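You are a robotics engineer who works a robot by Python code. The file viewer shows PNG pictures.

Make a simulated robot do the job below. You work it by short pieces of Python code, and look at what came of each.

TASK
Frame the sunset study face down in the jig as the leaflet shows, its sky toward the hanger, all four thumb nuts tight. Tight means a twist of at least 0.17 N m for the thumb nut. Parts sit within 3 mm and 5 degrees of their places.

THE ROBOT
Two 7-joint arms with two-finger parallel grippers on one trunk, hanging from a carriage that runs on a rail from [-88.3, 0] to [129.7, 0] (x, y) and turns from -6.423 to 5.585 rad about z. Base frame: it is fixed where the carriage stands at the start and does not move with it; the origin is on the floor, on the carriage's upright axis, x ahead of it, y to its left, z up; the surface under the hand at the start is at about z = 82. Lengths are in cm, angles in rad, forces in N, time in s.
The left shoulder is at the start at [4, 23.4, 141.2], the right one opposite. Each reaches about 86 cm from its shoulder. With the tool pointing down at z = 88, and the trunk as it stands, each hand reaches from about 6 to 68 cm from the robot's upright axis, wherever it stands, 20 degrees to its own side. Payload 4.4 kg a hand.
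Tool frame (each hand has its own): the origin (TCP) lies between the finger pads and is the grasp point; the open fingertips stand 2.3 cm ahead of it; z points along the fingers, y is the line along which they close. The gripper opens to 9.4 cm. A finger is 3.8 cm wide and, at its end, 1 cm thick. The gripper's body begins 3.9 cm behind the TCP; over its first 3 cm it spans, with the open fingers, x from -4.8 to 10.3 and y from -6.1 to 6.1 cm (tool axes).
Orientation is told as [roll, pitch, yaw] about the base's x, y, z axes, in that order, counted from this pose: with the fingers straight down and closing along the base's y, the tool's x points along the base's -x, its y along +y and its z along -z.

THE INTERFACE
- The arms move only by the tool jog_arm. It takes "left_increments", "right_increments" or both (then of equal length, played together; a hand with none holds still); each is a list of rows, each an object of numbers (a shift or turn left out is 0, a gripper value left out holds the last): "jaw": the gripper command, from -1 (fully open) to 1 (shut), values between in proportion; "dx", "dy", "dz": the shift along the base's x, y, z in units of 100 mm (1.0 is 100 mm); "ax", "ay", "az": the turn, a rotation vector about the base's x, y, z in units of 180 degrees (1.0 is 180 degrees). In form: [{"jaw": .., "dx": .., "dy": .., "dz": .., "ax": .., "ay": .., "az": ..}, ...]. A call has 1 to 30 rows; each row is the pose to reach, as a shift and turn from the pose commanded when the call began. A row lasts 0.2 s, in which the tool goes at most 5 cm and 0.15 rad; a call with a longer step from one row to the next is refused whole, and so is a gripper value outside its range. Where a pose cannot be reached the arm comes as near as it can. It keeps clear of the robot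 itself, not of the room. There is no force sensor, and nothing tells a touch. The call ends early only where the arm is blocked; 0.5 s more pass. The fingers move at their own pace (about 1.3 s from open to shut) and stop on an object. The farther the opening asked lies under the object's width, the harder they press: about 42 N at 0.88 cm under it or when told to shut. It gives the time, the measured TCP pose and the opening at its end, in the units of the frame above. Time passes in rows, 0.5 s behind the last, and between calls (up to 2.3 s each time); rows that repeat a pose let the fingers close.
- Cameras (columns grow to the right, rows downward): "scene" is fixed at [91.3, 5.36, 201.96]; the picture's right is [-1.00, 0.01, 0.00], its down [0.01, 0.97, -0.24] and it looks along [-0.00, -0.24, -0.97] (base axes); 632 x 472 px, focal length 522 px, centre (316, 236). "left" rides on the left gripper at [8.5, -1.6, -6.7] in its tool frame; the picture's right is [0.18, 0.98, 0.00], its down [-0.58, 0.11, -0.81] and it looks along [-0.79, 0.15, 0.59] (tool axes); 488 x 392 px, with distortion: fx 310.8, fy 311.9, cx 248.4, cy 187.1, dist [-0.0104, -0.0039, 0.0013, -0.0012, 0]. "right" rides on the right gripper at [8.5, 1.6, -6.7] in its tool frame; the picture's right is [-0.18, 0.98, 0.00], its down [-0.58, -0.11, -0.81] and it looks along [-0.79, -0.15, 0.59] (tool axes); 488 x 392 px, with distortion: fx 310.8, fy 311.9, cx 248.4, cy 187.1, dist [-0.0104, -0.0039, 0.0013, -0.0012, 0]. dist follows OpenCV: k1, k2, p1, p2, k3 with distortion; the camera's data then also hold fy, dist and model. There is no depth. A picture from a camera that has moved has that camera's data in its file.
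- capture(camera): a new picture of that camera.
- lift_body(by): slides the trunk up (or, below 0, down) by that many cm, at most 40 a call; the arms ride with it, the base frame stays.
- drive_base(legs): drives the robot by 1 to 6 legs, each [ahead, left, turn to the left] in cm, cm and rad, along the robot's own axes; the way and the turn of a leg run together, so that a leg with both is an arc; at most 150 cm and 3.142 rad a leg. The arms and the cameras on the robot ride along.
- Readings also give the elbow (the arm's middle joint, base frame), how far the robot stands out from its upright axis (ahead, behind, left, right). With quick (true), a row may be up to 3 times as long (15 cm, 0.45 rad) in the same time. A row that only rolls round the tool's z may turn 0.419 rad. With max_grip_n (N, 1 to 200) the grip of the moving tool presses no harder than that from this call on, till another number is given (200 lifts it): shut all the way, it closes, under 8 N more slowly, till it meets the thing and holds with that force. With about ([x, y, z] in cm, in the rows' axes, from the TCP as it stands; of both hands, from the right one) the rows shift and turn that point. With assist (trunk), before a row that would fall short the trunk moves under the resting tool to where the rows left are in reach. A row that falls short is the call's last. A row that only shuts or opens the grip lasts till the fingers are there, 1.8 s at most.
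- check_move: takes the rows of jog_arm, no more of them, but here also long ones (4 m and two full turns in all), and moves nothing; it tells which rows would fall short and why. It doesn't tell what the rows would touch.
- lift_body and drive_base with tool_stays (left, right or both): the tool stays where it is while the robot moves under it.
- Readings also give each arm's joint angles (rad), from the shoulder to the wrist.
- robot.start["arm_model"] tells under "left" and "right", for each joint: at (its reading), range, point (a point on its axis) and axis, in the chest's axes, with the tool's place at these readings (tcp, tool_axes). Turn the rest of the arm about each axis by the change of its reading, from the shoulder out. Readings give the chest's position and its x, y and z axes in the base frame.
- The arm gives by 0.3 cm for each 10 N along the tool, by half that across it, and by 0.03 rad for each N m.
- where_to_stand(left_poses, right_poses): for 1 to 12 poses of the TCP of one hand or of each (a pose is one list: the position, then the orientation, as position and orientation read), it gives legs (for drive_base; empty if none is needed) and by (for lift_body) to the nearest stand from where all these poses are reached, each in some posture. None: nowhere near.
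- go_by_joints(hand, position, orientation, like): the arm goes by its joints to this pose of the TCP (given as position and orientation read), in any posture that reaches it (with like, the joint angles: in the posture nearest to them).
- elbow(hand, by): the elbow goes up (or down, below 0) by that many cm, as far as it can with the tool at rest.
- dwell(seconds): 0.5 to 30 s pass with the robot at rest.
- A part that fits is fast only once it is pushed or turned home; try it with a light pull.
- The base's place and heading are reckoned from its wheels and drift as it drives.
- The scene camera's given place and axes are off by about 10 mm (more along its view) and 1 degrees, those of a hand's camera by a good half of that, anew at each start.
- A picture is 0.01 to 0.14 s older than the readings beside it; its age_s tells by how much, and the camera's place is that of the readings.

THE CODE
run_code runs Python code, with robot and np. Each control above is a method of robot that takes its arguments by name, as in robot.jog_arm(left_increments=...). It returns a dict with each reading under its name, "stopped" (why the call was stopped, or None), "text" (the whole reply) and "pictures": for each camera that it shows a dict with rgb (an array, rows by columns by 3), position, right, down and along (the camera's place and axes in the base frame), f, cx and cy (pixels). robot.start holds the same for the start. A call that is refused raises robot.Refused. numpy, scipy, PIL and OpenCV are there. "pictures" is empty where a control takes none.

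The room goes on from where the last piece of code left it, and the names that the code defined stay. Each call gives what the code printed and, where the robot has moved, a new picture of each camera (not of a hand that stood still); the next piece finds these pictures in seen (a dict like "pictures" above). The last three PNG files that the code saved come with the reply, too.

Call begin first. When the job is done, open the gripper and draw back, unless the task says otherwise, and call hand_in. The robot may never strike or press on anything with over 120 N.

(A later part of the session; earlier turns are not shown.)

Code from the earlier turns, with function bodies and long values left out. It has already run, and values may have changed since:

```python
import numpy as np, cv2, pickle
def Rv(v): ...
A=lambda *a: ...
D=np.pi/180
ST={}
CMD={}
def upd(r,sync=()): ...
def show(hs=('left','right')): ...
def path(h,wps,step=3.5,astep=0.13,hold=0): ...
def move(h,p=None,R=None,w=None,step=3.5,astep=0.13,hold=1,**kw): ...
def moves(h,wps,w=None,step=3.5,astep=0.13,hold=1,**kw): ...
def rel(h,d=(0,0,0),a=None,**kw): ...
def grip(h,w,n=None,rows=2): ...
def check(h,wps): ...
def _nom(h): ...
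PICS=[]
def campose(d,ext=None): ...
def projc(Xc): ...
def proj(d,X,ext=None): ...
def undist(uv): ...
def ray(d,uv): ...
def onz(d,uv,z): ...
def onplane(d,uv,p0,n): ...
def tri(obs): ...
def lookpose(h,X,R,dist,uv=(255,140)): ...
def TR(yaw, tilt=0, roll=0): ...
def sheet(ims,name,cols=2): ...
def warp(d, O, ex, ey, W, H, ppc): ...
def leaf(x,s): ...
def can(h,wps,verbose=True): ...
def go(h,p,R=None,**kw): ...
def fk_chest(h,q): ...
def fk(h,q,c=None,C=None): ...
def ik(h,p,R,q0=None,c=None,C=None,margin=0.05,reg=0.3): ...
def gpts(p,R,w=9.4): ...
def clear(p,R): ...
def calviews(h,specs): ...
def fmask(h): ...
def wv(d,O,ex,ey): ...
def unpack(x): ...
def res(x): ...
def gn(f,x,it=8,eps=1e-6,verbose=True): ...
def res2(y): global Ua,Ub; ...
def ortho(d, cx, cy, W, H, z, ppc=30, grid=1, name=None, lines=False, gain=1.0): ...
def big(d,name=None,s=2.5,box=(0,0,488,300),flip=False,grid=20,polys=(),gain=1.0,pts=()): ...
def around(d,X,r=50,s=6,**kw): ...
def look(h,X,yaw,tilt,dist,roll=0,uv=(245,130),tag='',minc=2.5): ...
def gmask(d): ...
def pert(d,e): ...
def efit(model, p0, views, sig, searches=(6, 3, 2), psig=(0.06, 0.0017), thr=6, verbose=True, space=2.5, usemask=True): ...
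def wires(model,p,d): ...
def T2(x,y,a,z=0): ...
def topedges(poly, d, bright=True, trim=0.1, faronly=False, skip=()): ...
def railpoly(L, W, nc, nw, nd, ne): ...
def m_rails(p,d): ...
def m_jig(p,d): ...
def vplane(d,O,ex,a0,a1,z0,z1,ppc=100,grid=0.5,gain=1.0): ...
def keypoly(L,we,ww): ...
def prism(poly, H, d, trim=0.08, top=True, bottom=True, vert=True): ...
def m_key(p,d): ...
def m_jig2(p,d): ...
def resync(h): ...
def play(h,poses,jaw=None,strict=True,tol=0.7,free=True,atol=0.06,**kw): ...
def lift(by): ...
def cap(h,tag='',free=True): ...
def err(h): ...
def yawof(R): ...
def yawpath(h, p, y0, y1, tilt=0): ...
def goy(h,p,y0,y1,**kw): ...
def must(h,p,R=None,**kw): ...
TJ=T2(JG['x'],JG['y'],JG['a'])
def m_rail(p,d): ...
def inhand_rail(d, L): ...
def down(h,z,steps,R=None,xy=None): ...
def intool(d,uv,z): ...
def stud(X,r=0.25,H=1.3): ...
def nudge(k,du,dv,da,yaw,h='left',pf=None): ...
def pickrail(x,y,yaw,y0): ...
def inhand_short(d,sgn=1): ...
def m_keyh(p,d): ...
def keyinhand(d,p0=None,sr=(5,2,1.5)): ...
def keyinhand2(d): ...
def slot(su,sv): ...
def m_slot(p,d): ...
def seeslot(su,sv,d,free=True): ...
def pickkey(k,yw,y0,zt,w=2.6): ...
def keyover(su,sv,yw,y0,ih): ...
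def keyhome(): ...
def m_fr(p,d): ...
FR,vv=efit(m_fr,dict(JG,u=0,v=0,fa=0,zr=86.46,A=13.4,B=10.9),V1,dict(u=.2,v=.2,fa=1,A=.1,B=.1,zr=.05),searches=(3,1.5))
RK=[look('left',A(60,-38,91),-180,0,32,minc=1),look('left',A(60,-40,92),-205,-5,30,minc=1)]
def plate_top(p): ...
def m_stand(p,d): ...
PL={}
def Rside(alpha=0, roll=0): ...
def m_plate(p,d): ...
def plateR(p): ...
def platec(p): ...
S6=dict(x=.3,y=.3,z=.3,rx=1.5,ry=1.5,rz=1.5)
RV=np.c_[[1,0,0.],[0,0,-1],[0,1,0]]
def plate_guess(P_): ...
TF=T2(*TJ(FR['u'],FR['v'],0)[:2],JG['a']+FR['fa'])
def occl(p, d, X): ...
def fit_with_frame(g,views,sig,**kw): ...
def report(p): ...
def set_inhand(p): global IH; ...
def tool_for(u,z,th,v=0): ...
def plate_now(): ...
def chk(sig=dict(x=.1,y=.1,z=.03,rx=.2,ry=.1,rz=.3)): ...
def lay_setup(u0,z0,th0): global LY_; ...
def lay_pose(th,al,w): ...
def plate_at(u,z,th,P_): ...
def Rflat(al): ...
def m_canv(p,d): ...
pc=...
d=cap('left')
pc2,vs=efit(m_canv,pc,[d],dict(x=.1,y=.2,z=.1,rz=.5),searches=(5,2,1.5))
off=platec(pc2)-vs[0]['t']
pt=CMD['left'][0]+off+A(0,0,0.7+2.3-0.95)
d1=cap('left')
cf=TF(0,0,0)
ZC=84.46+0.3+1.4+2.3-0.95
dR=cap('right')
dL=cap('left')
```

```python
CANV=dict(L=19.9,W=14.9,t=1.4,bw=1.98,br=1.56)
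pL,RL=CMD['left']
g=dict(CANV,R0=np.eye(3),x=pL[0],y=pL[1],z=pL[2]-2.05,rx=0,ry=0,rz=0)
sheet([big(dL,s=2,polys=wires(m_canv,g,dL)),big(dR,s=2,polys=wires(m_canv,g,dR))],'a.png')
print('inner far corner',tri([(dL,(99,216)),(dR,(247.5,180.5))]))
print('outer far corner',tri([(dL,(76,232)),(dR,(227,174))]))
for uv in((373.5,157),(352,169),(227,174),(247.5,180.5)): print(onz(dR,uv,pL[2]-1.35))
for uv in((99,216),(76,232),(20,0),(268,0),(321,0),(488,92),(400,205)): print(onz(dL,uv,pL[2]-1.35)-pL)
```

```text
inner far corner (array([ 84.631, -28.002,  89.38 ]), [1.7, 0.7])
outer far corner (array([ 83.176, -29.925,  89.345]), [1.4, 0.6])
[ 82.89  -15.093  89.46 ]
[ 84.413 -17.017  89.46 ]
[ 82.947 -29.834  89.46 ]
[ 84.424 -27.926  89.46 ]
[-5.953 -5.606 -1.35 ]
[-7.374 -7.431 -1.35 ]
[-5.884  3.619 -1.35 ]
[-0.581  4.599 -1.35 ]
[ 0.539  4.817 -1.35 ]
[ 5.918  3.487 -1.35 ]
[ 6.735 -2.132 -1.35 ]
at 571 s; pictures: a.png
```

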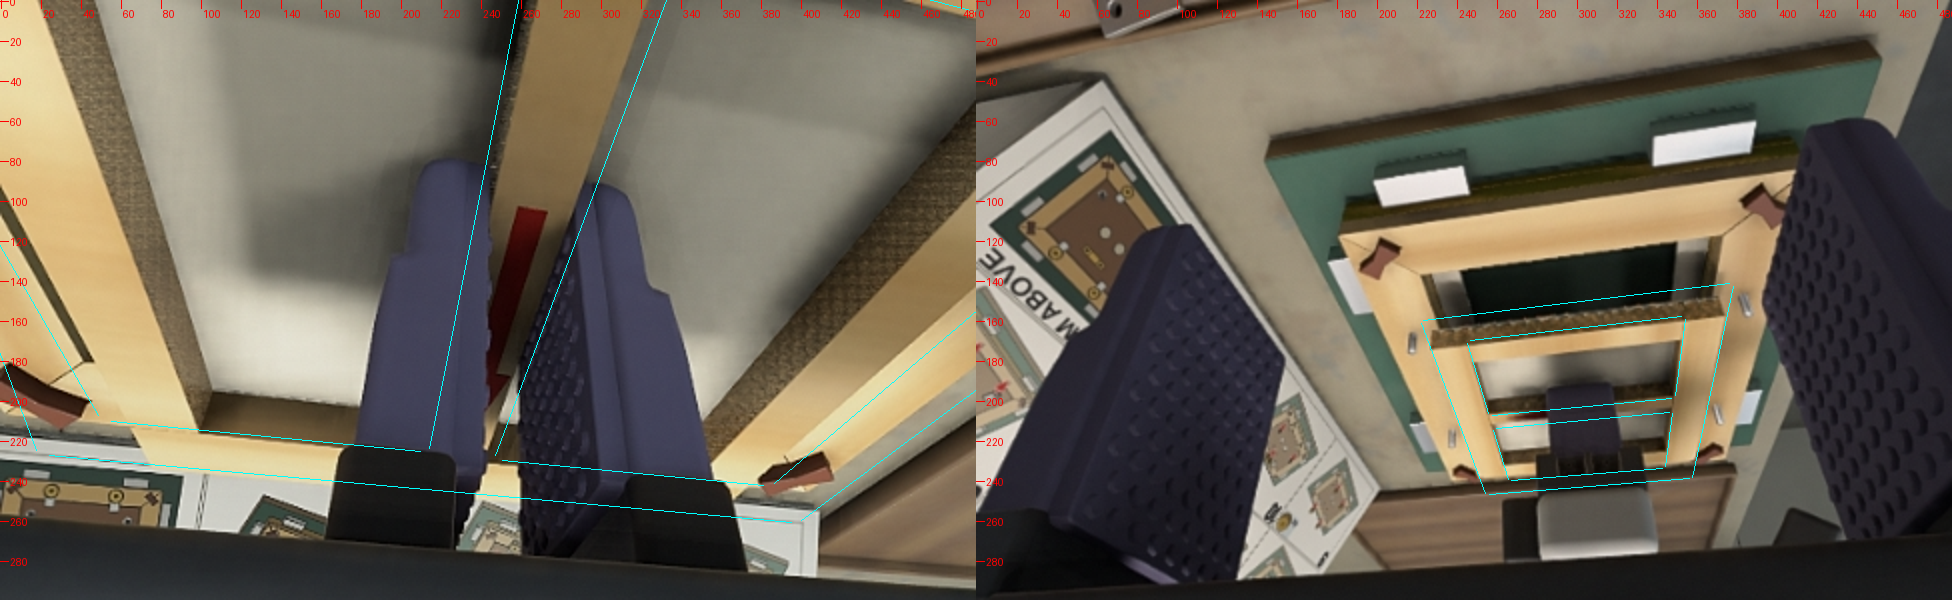

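```python
def m_canv2(p,d):
    Rm=plateR(p); c=platec(p); L,W,t=p['L']/2,p['W']/2,p['t']/2; T=lambda *q:c+Rm@(A(*q)*A(p['s'],1,1))
    out=topedges([T(-L,-W,t),T(L,-W,t),T(L,W,t),T(-L,W,t)],d,bright=None,trim=0.2)
    L2,W2,b=L-p['bw'],W-p['bw'],p['br']/2
    for x0,x1 in((-L2,-b),(b,L2)):
        out+=topedges([T(x0,-W2,t),T(x1,-W2,t),T(x1,W2,t),T(x0,W2,t)],d,bright=False,trim=0.2)
    return out
def canv_fit(s0,views):
    pL,RL=CMD['left']
    p,vs=efit(m_canv2,dict(CANV,R0=np.eye(3),x=pL[0],y=pL[1],z=pL[2]-2.05,rx=0,ry=0,rz=0,s=s0),views,dict(S6,s=.05),searches=(5,3,1.5)); return p,vs
pc,vs=canv_fit(0.745,[dL,dR])
must('left',A(cf[0],cf[1],ZC+2.1),TR(-90),step=1,hold=2)
print(grip('left',0,n=12,rows=4)); dL=cap('left'); dR=cap('right')
sheet([big(dL,s=2),big(dR,s=2)],'a.png')
```

```text
n 323 med px 0.15 x=90.548(0.051) y=-22.507(0.058) z=88.769(0.051) rx=-0.112(0.120) ry=-0.260(0.123) rz=-0.191(0.107) s=0.741(0.003)
1.21
at 573 s; pictures: scene, left, a.png
```

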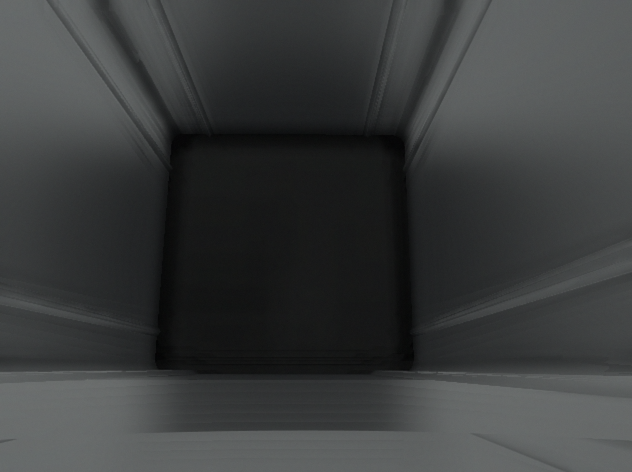

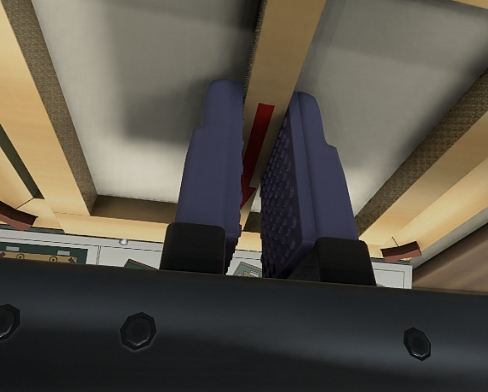

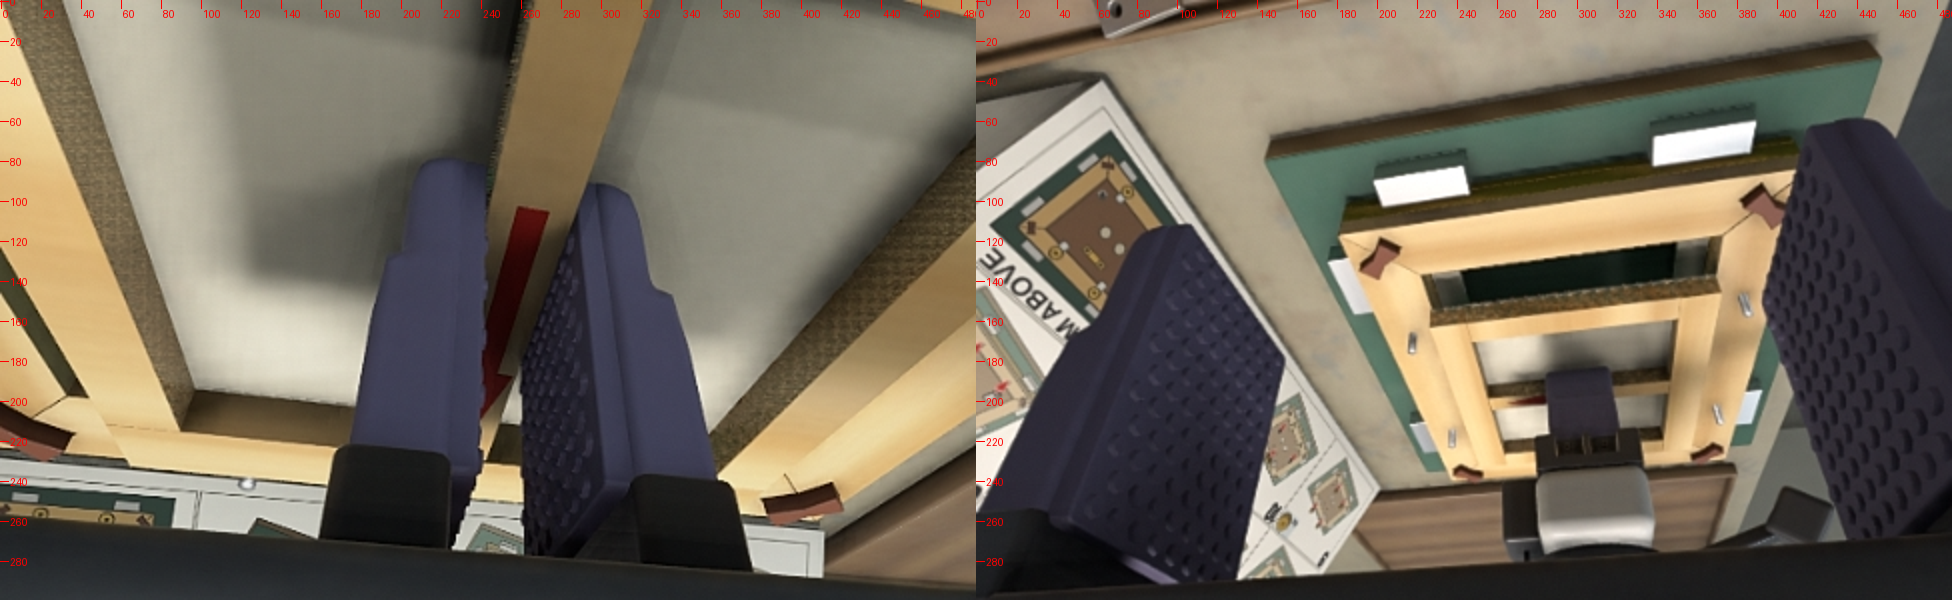

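```python
def canv_frame(s0,views):
    pL,RL=CMD['left']; g=dict(CANV,R0=np.eye(3),x=pL[0],y=pL[1],z=pL[2]-2.05,rx=0,ry=0,rz=0,s=s0)
    fr={}
    for d in views:
        segs=[]; g1=dict(g,L=g['L']*s0,z=g['z']+0.7); g2=dict(g1,z=g['z']-0.7)
        for s in m_fr(FR,d):
            if not s[3]: continue
            n=max(1,int(np.linalg.norm(s[1]-s[0])/2.5))
            for i in range(n):
                a=s[0]+(s[1]-s[0])*i/n; b=s[0]+(s[1]-s[0])*(i+1)/n
                if not any(occl(gg,d,q) for gg in(g1,g2) for q in(a,b)): segs.append((a,b,s[2],True))
        fr[d['i']]=segs
    m=lambda p,d: m_canv2(p,d)+fr[d['i']]
    p,vs=efit(m,g,views,dict(S6,s=.05),searches=(5,3,1.5)); report(p); return p,vs,m
dR2=look('right',A(88,-22.4,87),-35,5,29,uv=(255,130))
pc,vs,m=canv_frame(0.8,[dL,dR,dR2]); print([v['t']-d['t'] for v,d in zip(vs,[dL,dR,dR2])])
sheet([big(d,s=2,polys=wires(m,pc,d)) for d in vs],'a.png'); show()
```

```text
n 1366 med px 0.23 x=90.548(0.018) y=-22.457(0.010) z=87.580(0.014) rx=-0.256(0.084) ry=-0.363(0.078) rz=0.001(0.069) s=0.794(0.002)
(-1, -1) [-10.012  -7.543  86.85 ]  (-1, 1) [-10.051   7.357  86.784]  (1, -1) [ 9.888 -7.49  86.976]  (1, 1) [ 9.848  7.41  86.91 ]  
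[array([-0.056, -0.   ,  0.01 ]), array([ 0.031, -0.015,  0.029]), array([ 0.086, -0.058,  0.03 ])]
left p [ 90.55 -22.5   89.52] o(deg) [  0.057  -0.172 -90.012] w 1.28 err [-0.084 -0.106 -0.09 ] [-0.172 -0.057 -0.012] q [0.66, 0.243, -1.848, 1.73, 0.583, -1.346, 1.737] elb [121.37, -25.77, 115.51]
right p [ 80.36 -14.67 103.27] o(deg) [  0.115   5.329 -35.237] w 9.38 err [-0.066 -0.127  0.012] [ 0.282  0.203 -0.247] q [0.613, 0.607, -1.777, 2.407, 0.56, -1.744, 0.885] elb [49.71, -22.32, 118.48]
base [91.9, -0.32, -1.563] chest [91.75, 0.05, 145.33] t 574.3
at 574 s; pictures: scene, right, a.png
```

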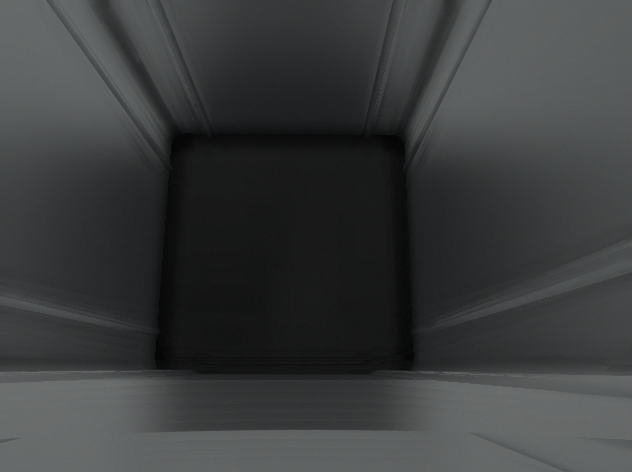

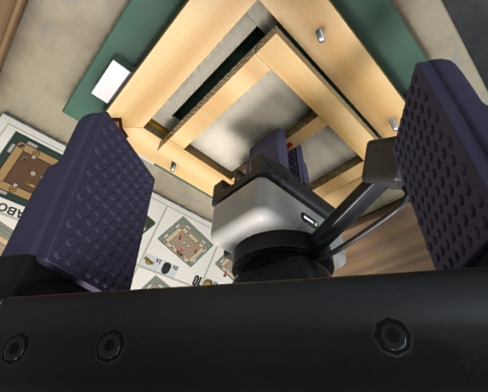

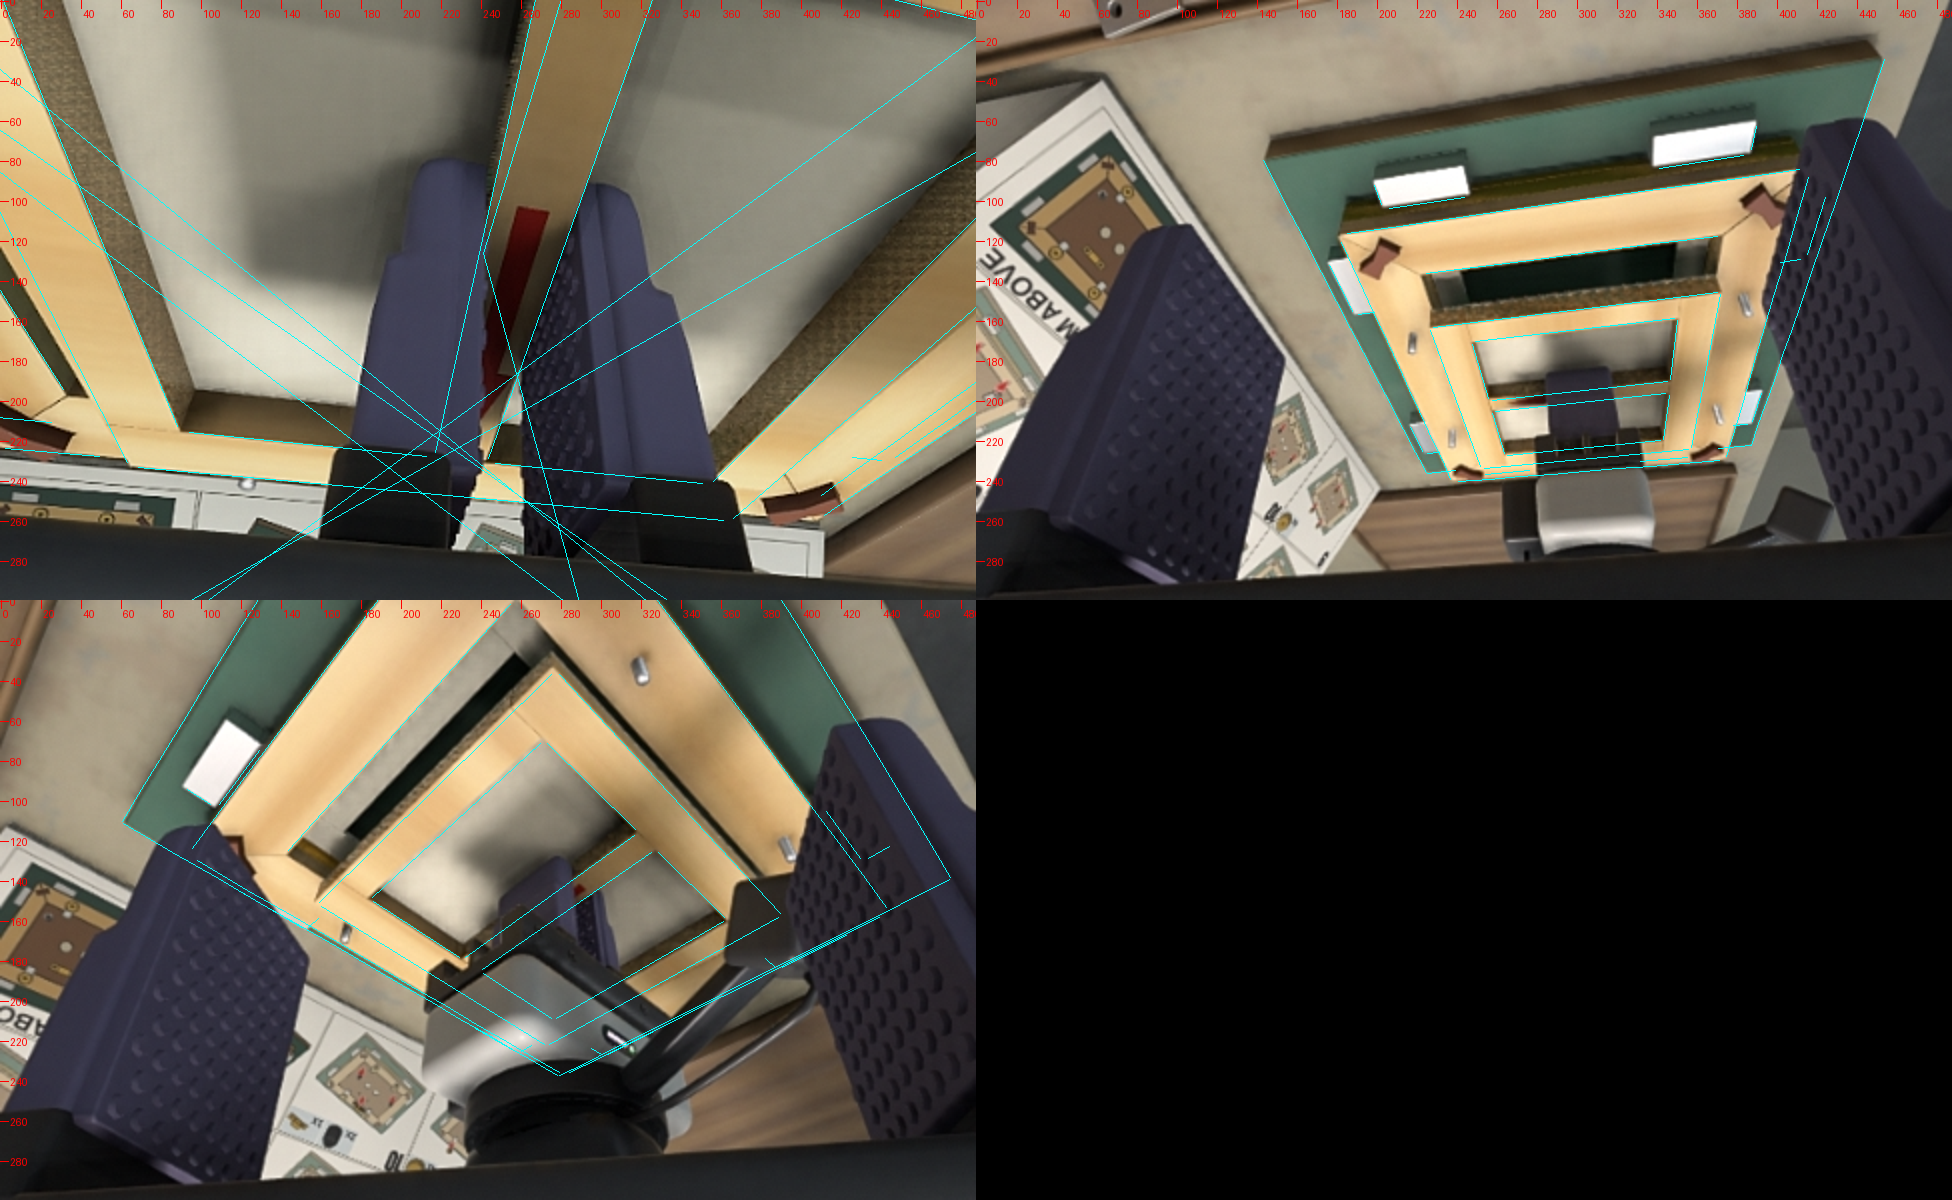

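```python
rel('left',(0.07,0.065,0),(0.2*D,0.3*D,-0.12*D),hold=2)
z0=CMD['left'][0][2]
down('left',z0,(-0.3,-0.7,-1.2,-1.7,-1.95,-2.1,-2.25))
dL=cap('left',free=False); dR=cap('right'); sheet([big(dL,s=2),big(dR,s=2)],'a.png')
```

```text
-0.3 [ 0.076 -0.091 -0.04 ] [-0.199  0.159 -0.005] 1.29
-0.7 [-0.074 -0.041 -0.09 ] [-0.199  0.159 -0.005] 1.29
-1.2 [ 0.016 -0.001 -0.15 ] [-0.257  0.159 -0.006] 1.29
-1.7 [ 0.086 -0.011 -0.04 ] [-0.257  0.159 -0.006] 1.29
-1.95 [ 0.106  0.079 -0.06 ] [-0.199  0.159 -0.005] 1.29
-2.1 [ 0.096 -0.021 -0.01 ] [-0.199  0.159 -0.005] 1.29
-2.25 [-0.014  0.039 -0.06 ] [ 0.144 -0.129  0.051] 1.29
at 580 s; pictures: scene, left, a.png
```

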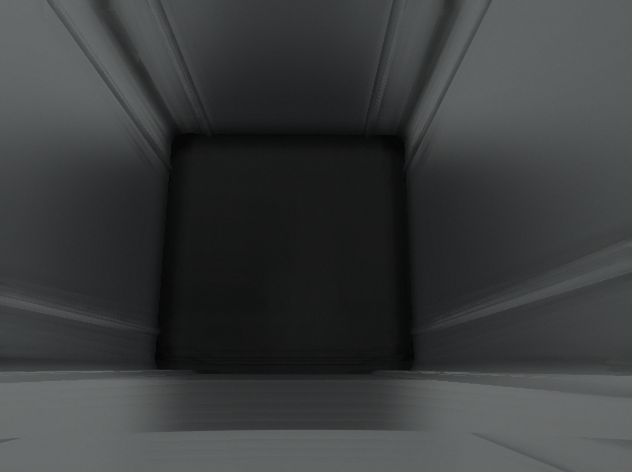

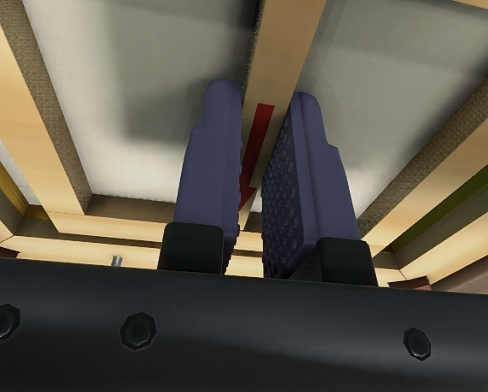

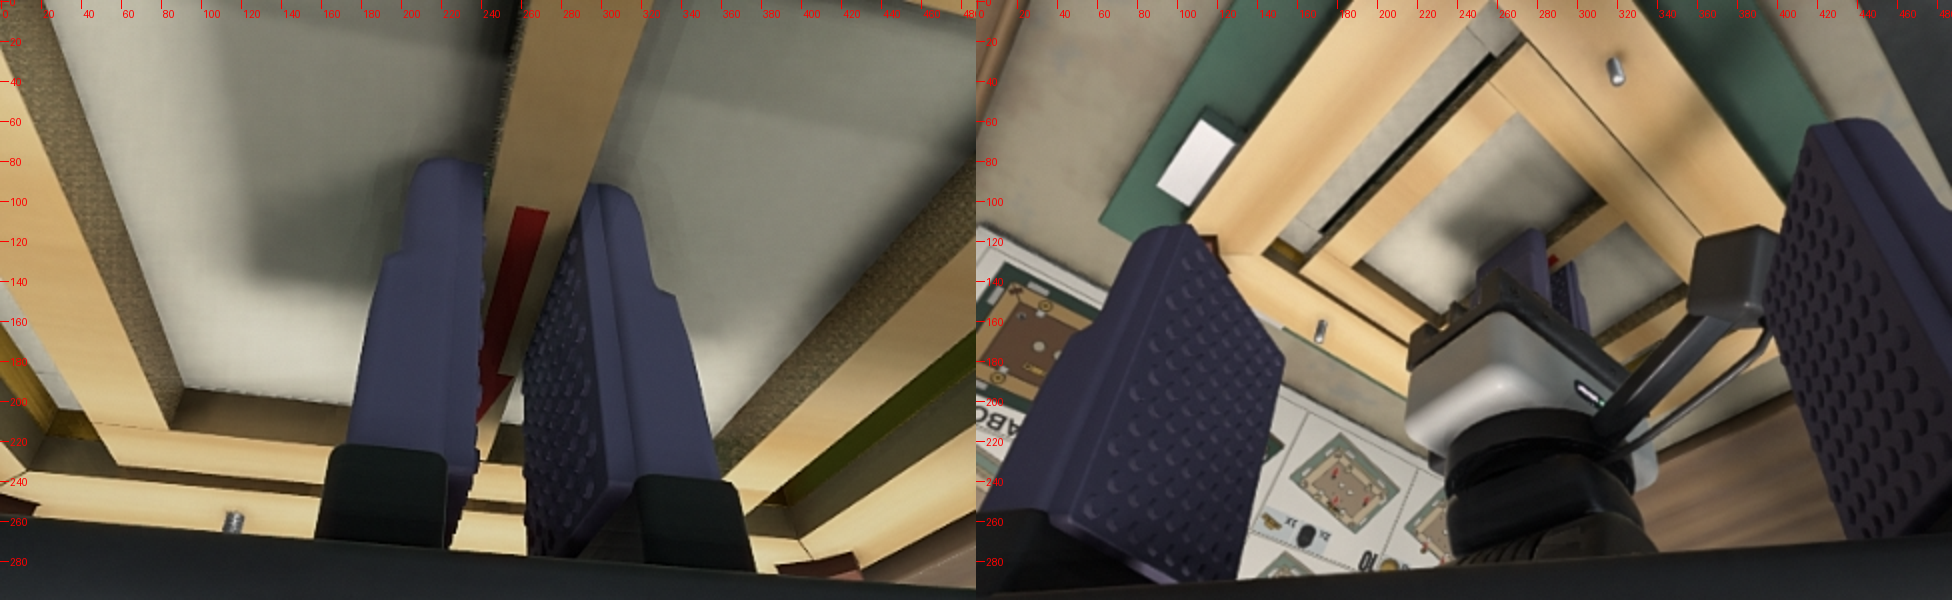

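```python
rel('left',(0,0,0.06),free=False); grip('left',3.4,n=40); upd(robot.dwell(seconds=2)); rel('left',(0,0,5),step=1.5); grip('left',9.4)
must('right',A(66,-24,104),TR(0))
V1=[look('left',TJ(0,0,85),-100,30,33),look('left',TJ(0,0,85),-180,30,33)]
g=dict(CANV,R0=np.eye(3),x=cf[0],y=cf[1],z=85.45,rx=0,ry=0,rz=0,s=1.0)
m=lambda p,d: [s for s in m_canv2(p,d)[4:]]+m_fr(FR,d)
pc,vs=efit(m,g,V1,dict(S6,s=.05),searches=(3,2,1.2)); report(pc)
sheet([big(d,s=2) for d in vs],'a.png')
```

```text
n 1319 med px 0.12 x=90.736(0.008) y=-22.393(0.009) z=85.479(0.032) rx=-0.726(0.309) ry=0.007(0.214) rz=-0.129(0.067) s=0.919(0.001)
(-1, -1) [-9.846 -7.461 84.875]  (-1, 1) [-9.852  7.438 84.686]  (1, -1) [10.054 -7.453 84.873]  (1, 1) [10.048  7.446 84.684]
at 592 s; pictures: scene, right, left, a.png
```

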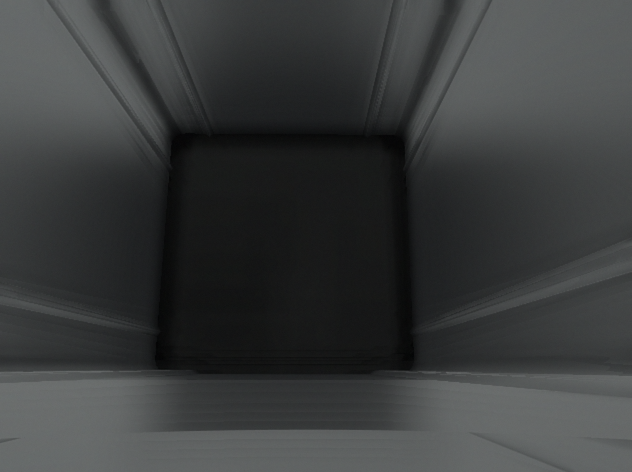

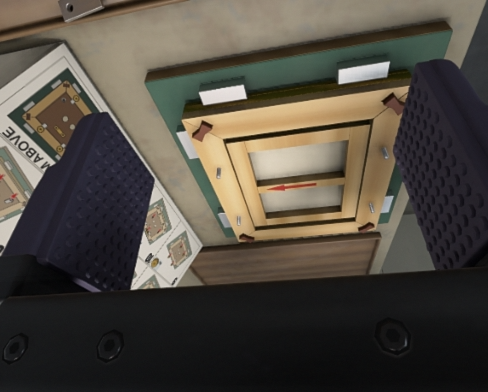

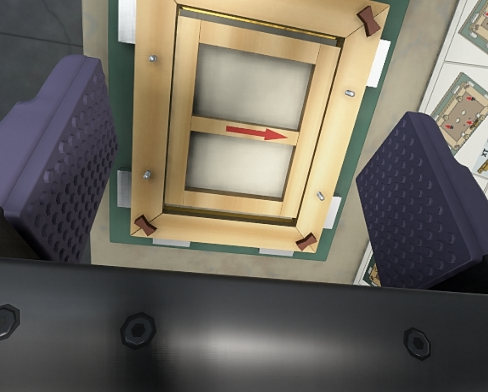

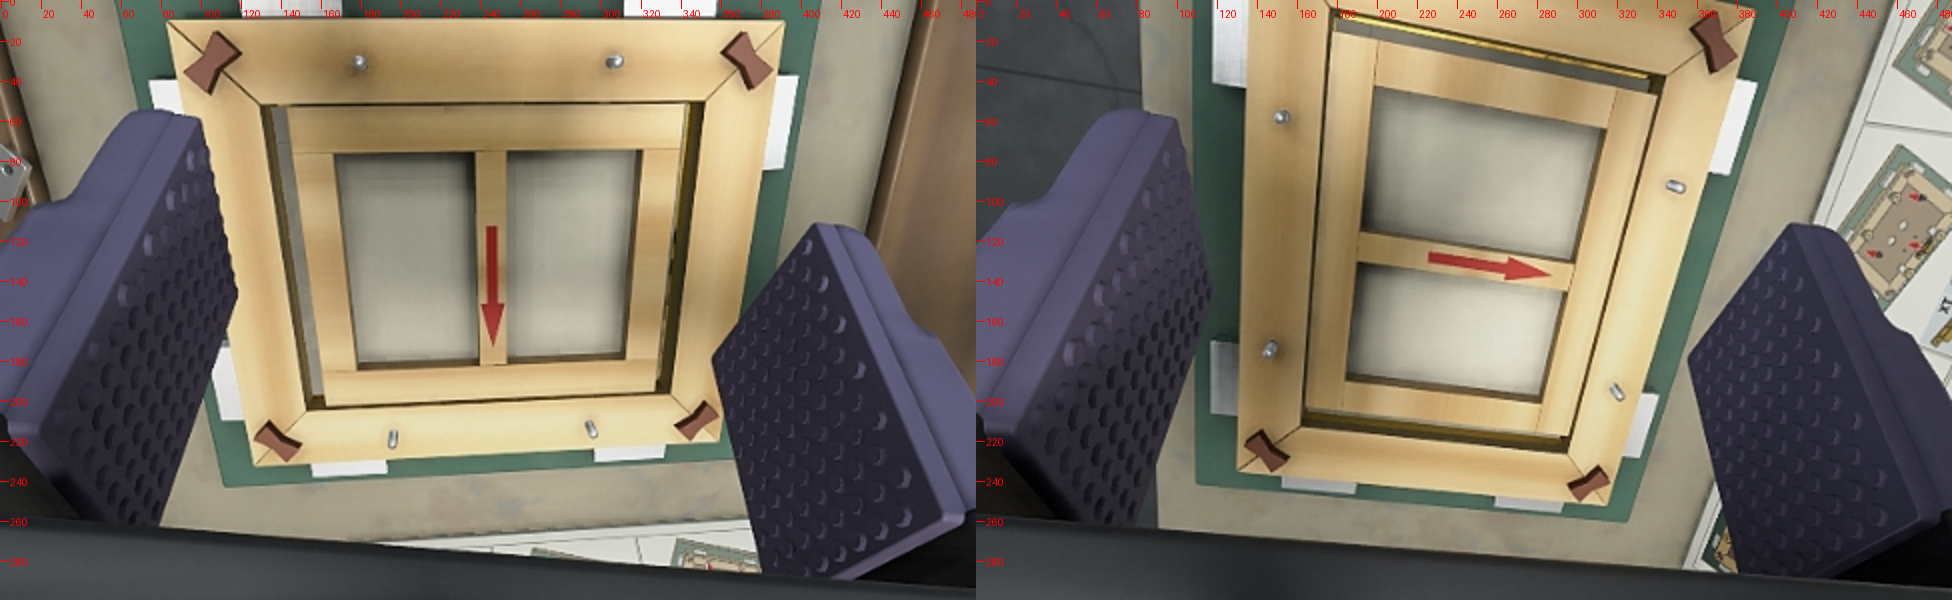

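```python
for k in range(3):
    upd(robot.dwell(seconds=30)); d=cap('left')
    pc,vs=efit(m,pc,[d],dict(x=.1,y=.1,z=.02,rz=.3,s=.05),searches=(3,2,1.2))
big(vs[0],'a.png',2.5)
```

```text
n 687 med px 0.10 x=90.755(0.011) y=-22.398(0.011) z=85.493(0.019) rz=-0.099(0.087) s=0.918(0.001)
n 687 med px 0.10 x=90.758(0.011) y=-22.397(0.011) z=85.505(0.019) rz=-0.094(0.087) s=0.917(0.001)
n 687 med px 0.10 x=90.761(0.011) y=-22.396(0.011) z=85.516(0.019) rz=-0.096(0.087) s=0.917(0.001)
at 682 s; pictures: scene, a.png
```

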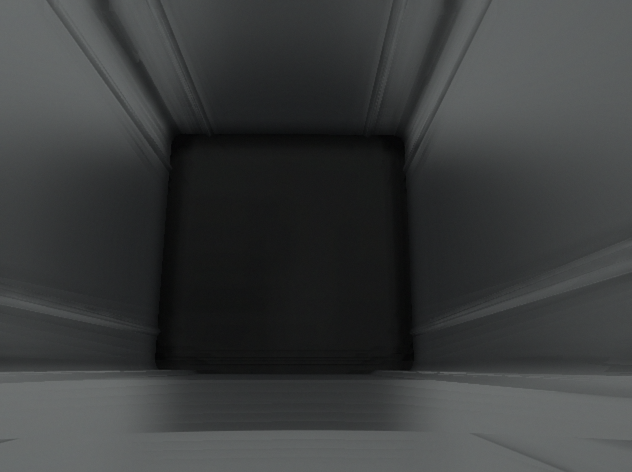

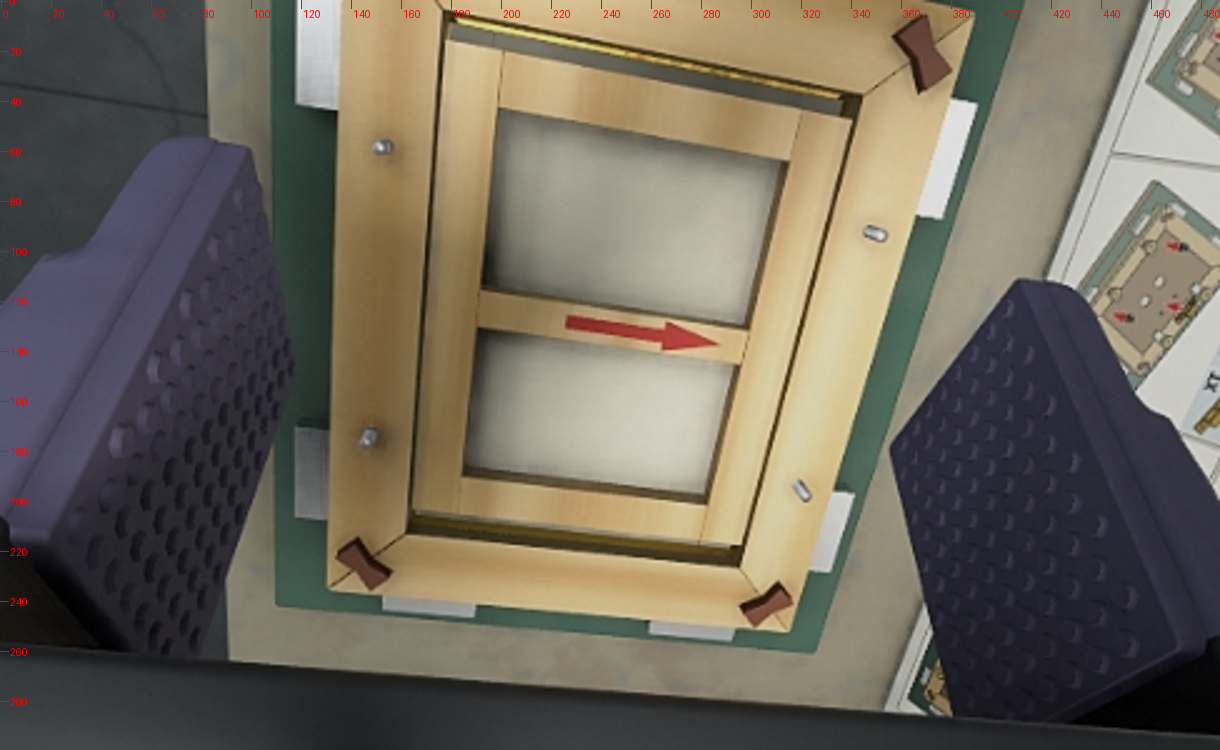

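```python
for d in PICS[-22:]: print(d['i'],d['h'],d['t'],d['w'])
```

```text
140 right [ 79.091 -19.881 109.413] 9.39
141 right [ 79.095 -19.877 109.409] 9.39
142 right [ 79.091 -19.885 109.413] 9.39
143 right [ 79.087 -19.881 109.413] 9.39
144 right [ 53.134 -37.827 100.62 ] 3.42
145 left [ 96.701 -20.649 114.693] 9.38
146 left [ 96.337 -16.713 113.958] 9.38
147 left [ 92.368 -21.878 100.976] 3.54
148 left [ 92.438 -22.031  99.026] 1.51
149 left [ 90.657 -22.412  90.77 ] 1.08
150 right [ 65.992 -23.988 104.024] 9.38
151 left [ 90.657 -22.412  90.77 ] 1.08
152 left [ 90.613 -22.388  89.554] 1.21
153 right [ 65.988 -23.984 104.02 ] 9.38
154 right [ 80.4   -14.594 103.263] 9.38
155 left [ 90.69 -22.29  87.3 ] 1.29
156 right [ 80.464 -14.578 103.283] 9.38
157 left [ 89.3   -18.184 108.11 ] 9.4
158 left [ 94.515 -20.292 108.114] 9.4
159 left [ 94.523 -20.292 108.11 ] 9.4
160 left [ 94.523 -20.292 108.11 ] 9.4
161 left [ 94.523 -20.292 108.11 ] 9.4
at 682 s; pictures: none, as the robot has not moved
```

```python
d=PICS[150]
im1=vplane(d,(90.55-9.95*0.741,-22.5),(0,1,0),-8.5,8.5,87.3,90.2,100,0.5,gain=1.3)
d=PICS[154]
im2=vplane(d,(90.55-9.95*0.81,-22.46),(0,1,0),-8.5,8.5,86.2,89.0,100,0.5,gain=1.3)
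# cavity depth: far inner wall seen from the left camera, right hand holding (148), left holding (149)
d=PICS[148]; im3=vplane(d,(92.40-5.47,-21.98),(0,1,0),-8.5,8.5,95.8,98.4,100,0.5,gain=1.3)
d=PICS[149]; im4=vplane(d,(90.6,-22.47-5.47),(-1,0,0),-8.5,8.5,87.5,90.1,100,0.5,gain=1.3)
d=RK[1]; im5=vplane(d,(53.18+9.94,-37.83),(0,1,0),-3,3,95,98,100,0.5,gain=1.3)
sheet([im1,im2,im3,im4,im5],'a.png',1)
```

```text
at 682 s; pictures: a.png
```

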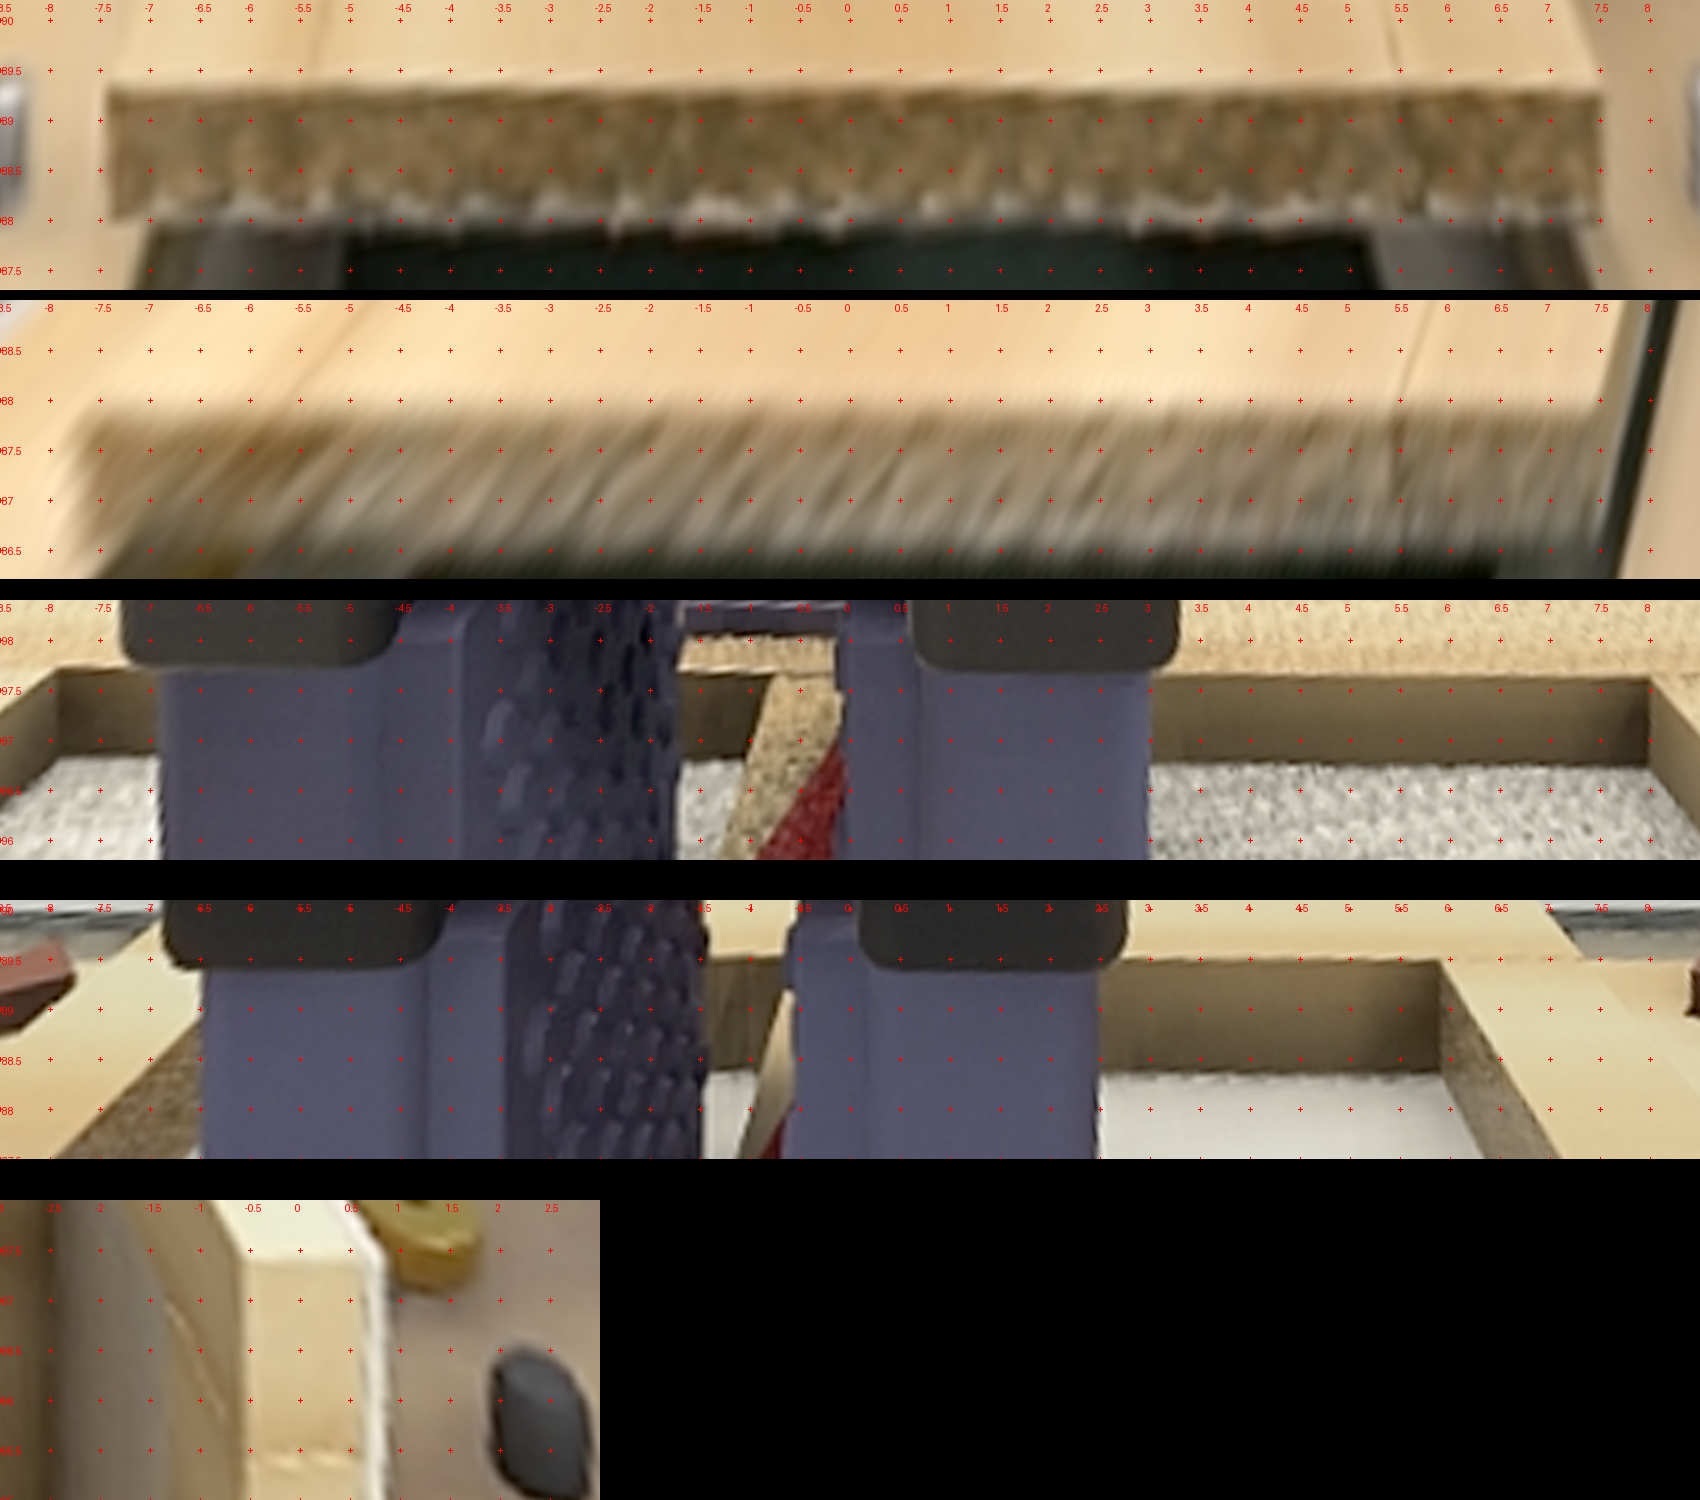

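```python
must('left',A(112,-26,103),TR(-150)); must('left',A(112,-26,103),TR(-80)); must('left',A(110,-24,102),Rside(45,0),w=2.4); must('left',A(104,-24,100.1),Rside(0,0))
c_=dict(PL['back'],t=0.3,y=-44.1,L=19.9,x=53.17)
must('right',A(56,-35,105),TR(0),w=2.4)
must('right',A(c_['x'],c_['y'],104),TR(-0.2)); must('right',A(c_['x'],c_['y'],100.6),TR(-0.2),hold=2)
d=cap('right'); p_,vs=efit(m_stand,c_,[d],dict(y=.2,a=.5,x=.1,z=.05),searches=(7,3,1.5))
big(vs[0],'a.png',2.5,polys=wires(m_stand,p_,vs[0]),gain=1.4); print(vs[0]['t']); show(('right',))
```

```text
n 28 med px 0.50 x=53.169(0.090) y=-44.318(0.059) z=97.543(0.045) a=-0.439(0.190)
[ 53.114 -44.072 100.565]
right p [ 53.03 -44.08 100.52] o(deg) [ 0.057  0.057 -0.401] w 2.4 err [-0.14  0.02 -0.08] [ 0.058  0.057 -0.201] q [1.136, 1.068, -1.822, 1.684, 1.243, -0.984, -0.813] elb [37.04, -22.99, 135.71]
base [91.91, -0.32, -1.561] chest [91.89, 0.01, 145.05] t 695.2
at 695 s; pictures: scene, right, left, a.png
```

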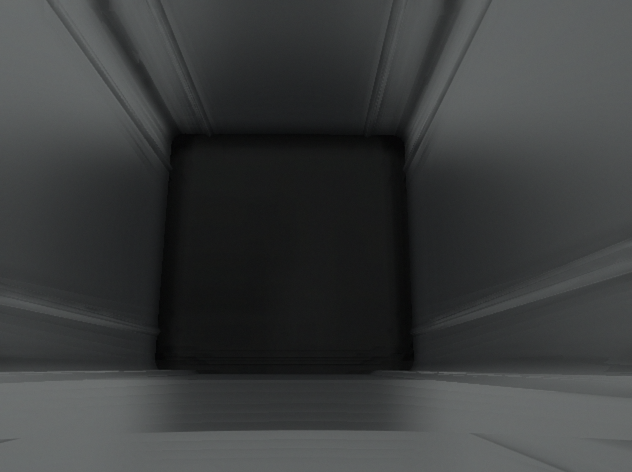

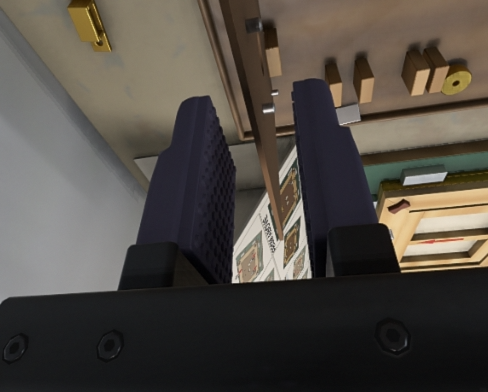

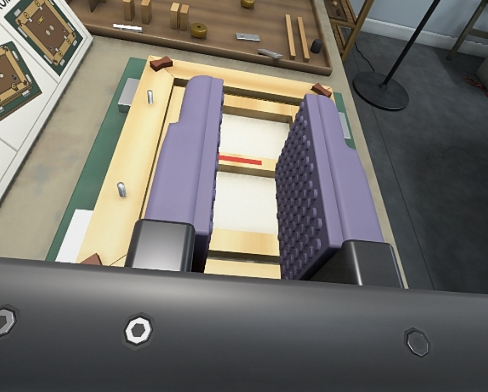

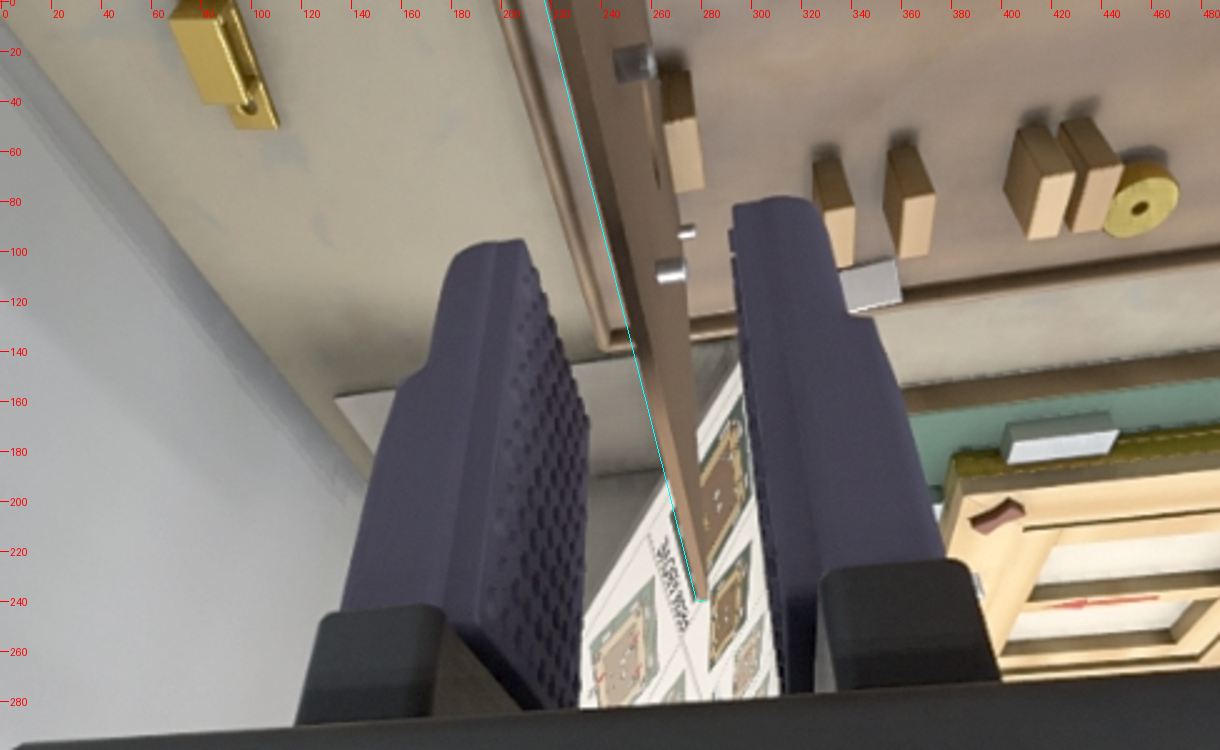

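```python
rel('right',(0.05,-0.22,0),(0,0,0.1*D)); must('right',A(*CMD['right'][0][:2],98.5),step=1,hold=2)
print(grip('right',0,n=25),err('right'))
rel('right',(0,0,3.5),step=1,free=False); print(err('right'),ST['right_grip_width'])
must('right',A(53.2,-44.2,107.5),step=2); must('right',A(56,-29,107.5),TR(0),step=2.5); must('right',A(80,-24,108.5),TR(0),step=2.5,hold=2)
must('left',A(93.2,-24,100.05),Rside(0,0),hold=3,step=2); d=cap('left')
BACK=dict(L=19.92,W=14.92,t=0.3)
pb,vs=efit(m_plate,dict(BACK,R0=RV,x=80.05,y=-24,z=100.05,rx=0,ry=0,rz=0),[d],dict(x=.1,y=.2,z=.1,rx=.5,ry=.3,rz=.3),searches=(6,3,1.5))
big(vs[0],'a.png',2.5,polys=wires(m_plate,pb,vs[0])); print(vs[0]['t']); show()
```

```text
0.22 (array([ 0.06, -0.06,  0.  ]), array([0.058, 0.229, 0.043]))
(array([ 0.05, -0.06, -0.08]), array([0.057, 0.115, 0.043])) 0.22
n 50 med px 0.12 x=79.980(0.086) y=-24.060(0.063) z=100.084(0.096) rx=0.000(0.143) ry=0.005(0.141) rz=0.028(0.296)
[ 93.245 -23.983 100.018]
left p [ 93.25 -23.97 100.  ] o(deg) [133.934  89.988 133.934] w 2.41 err [ 0.05  0.03 -0.05] [ 0.008  0.008 -0.   ] q [0.058, 0.6, -1.058, 1.744, 2.382, -0.639, 1.016] elb [134.25, -7.02, 113.17]
right p [ 79.94 -24.1  108.47] o(deg) [ 0.057  0.229 -0.057] w 0.22 err [-0.06 -0.1  -0.03] [ 0.057  0.229 -0.057] q [0.998, 0.661, -1.813, 2.419, 0.829, -1.546, 0.262] elb [48.16, -30.29, 127.68]
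base [91.91, -0.32, -1.561] chest [91.89, 0.11, 145.31] t 707.5
at 708 s; pictures: scene, right, left, a.png
```

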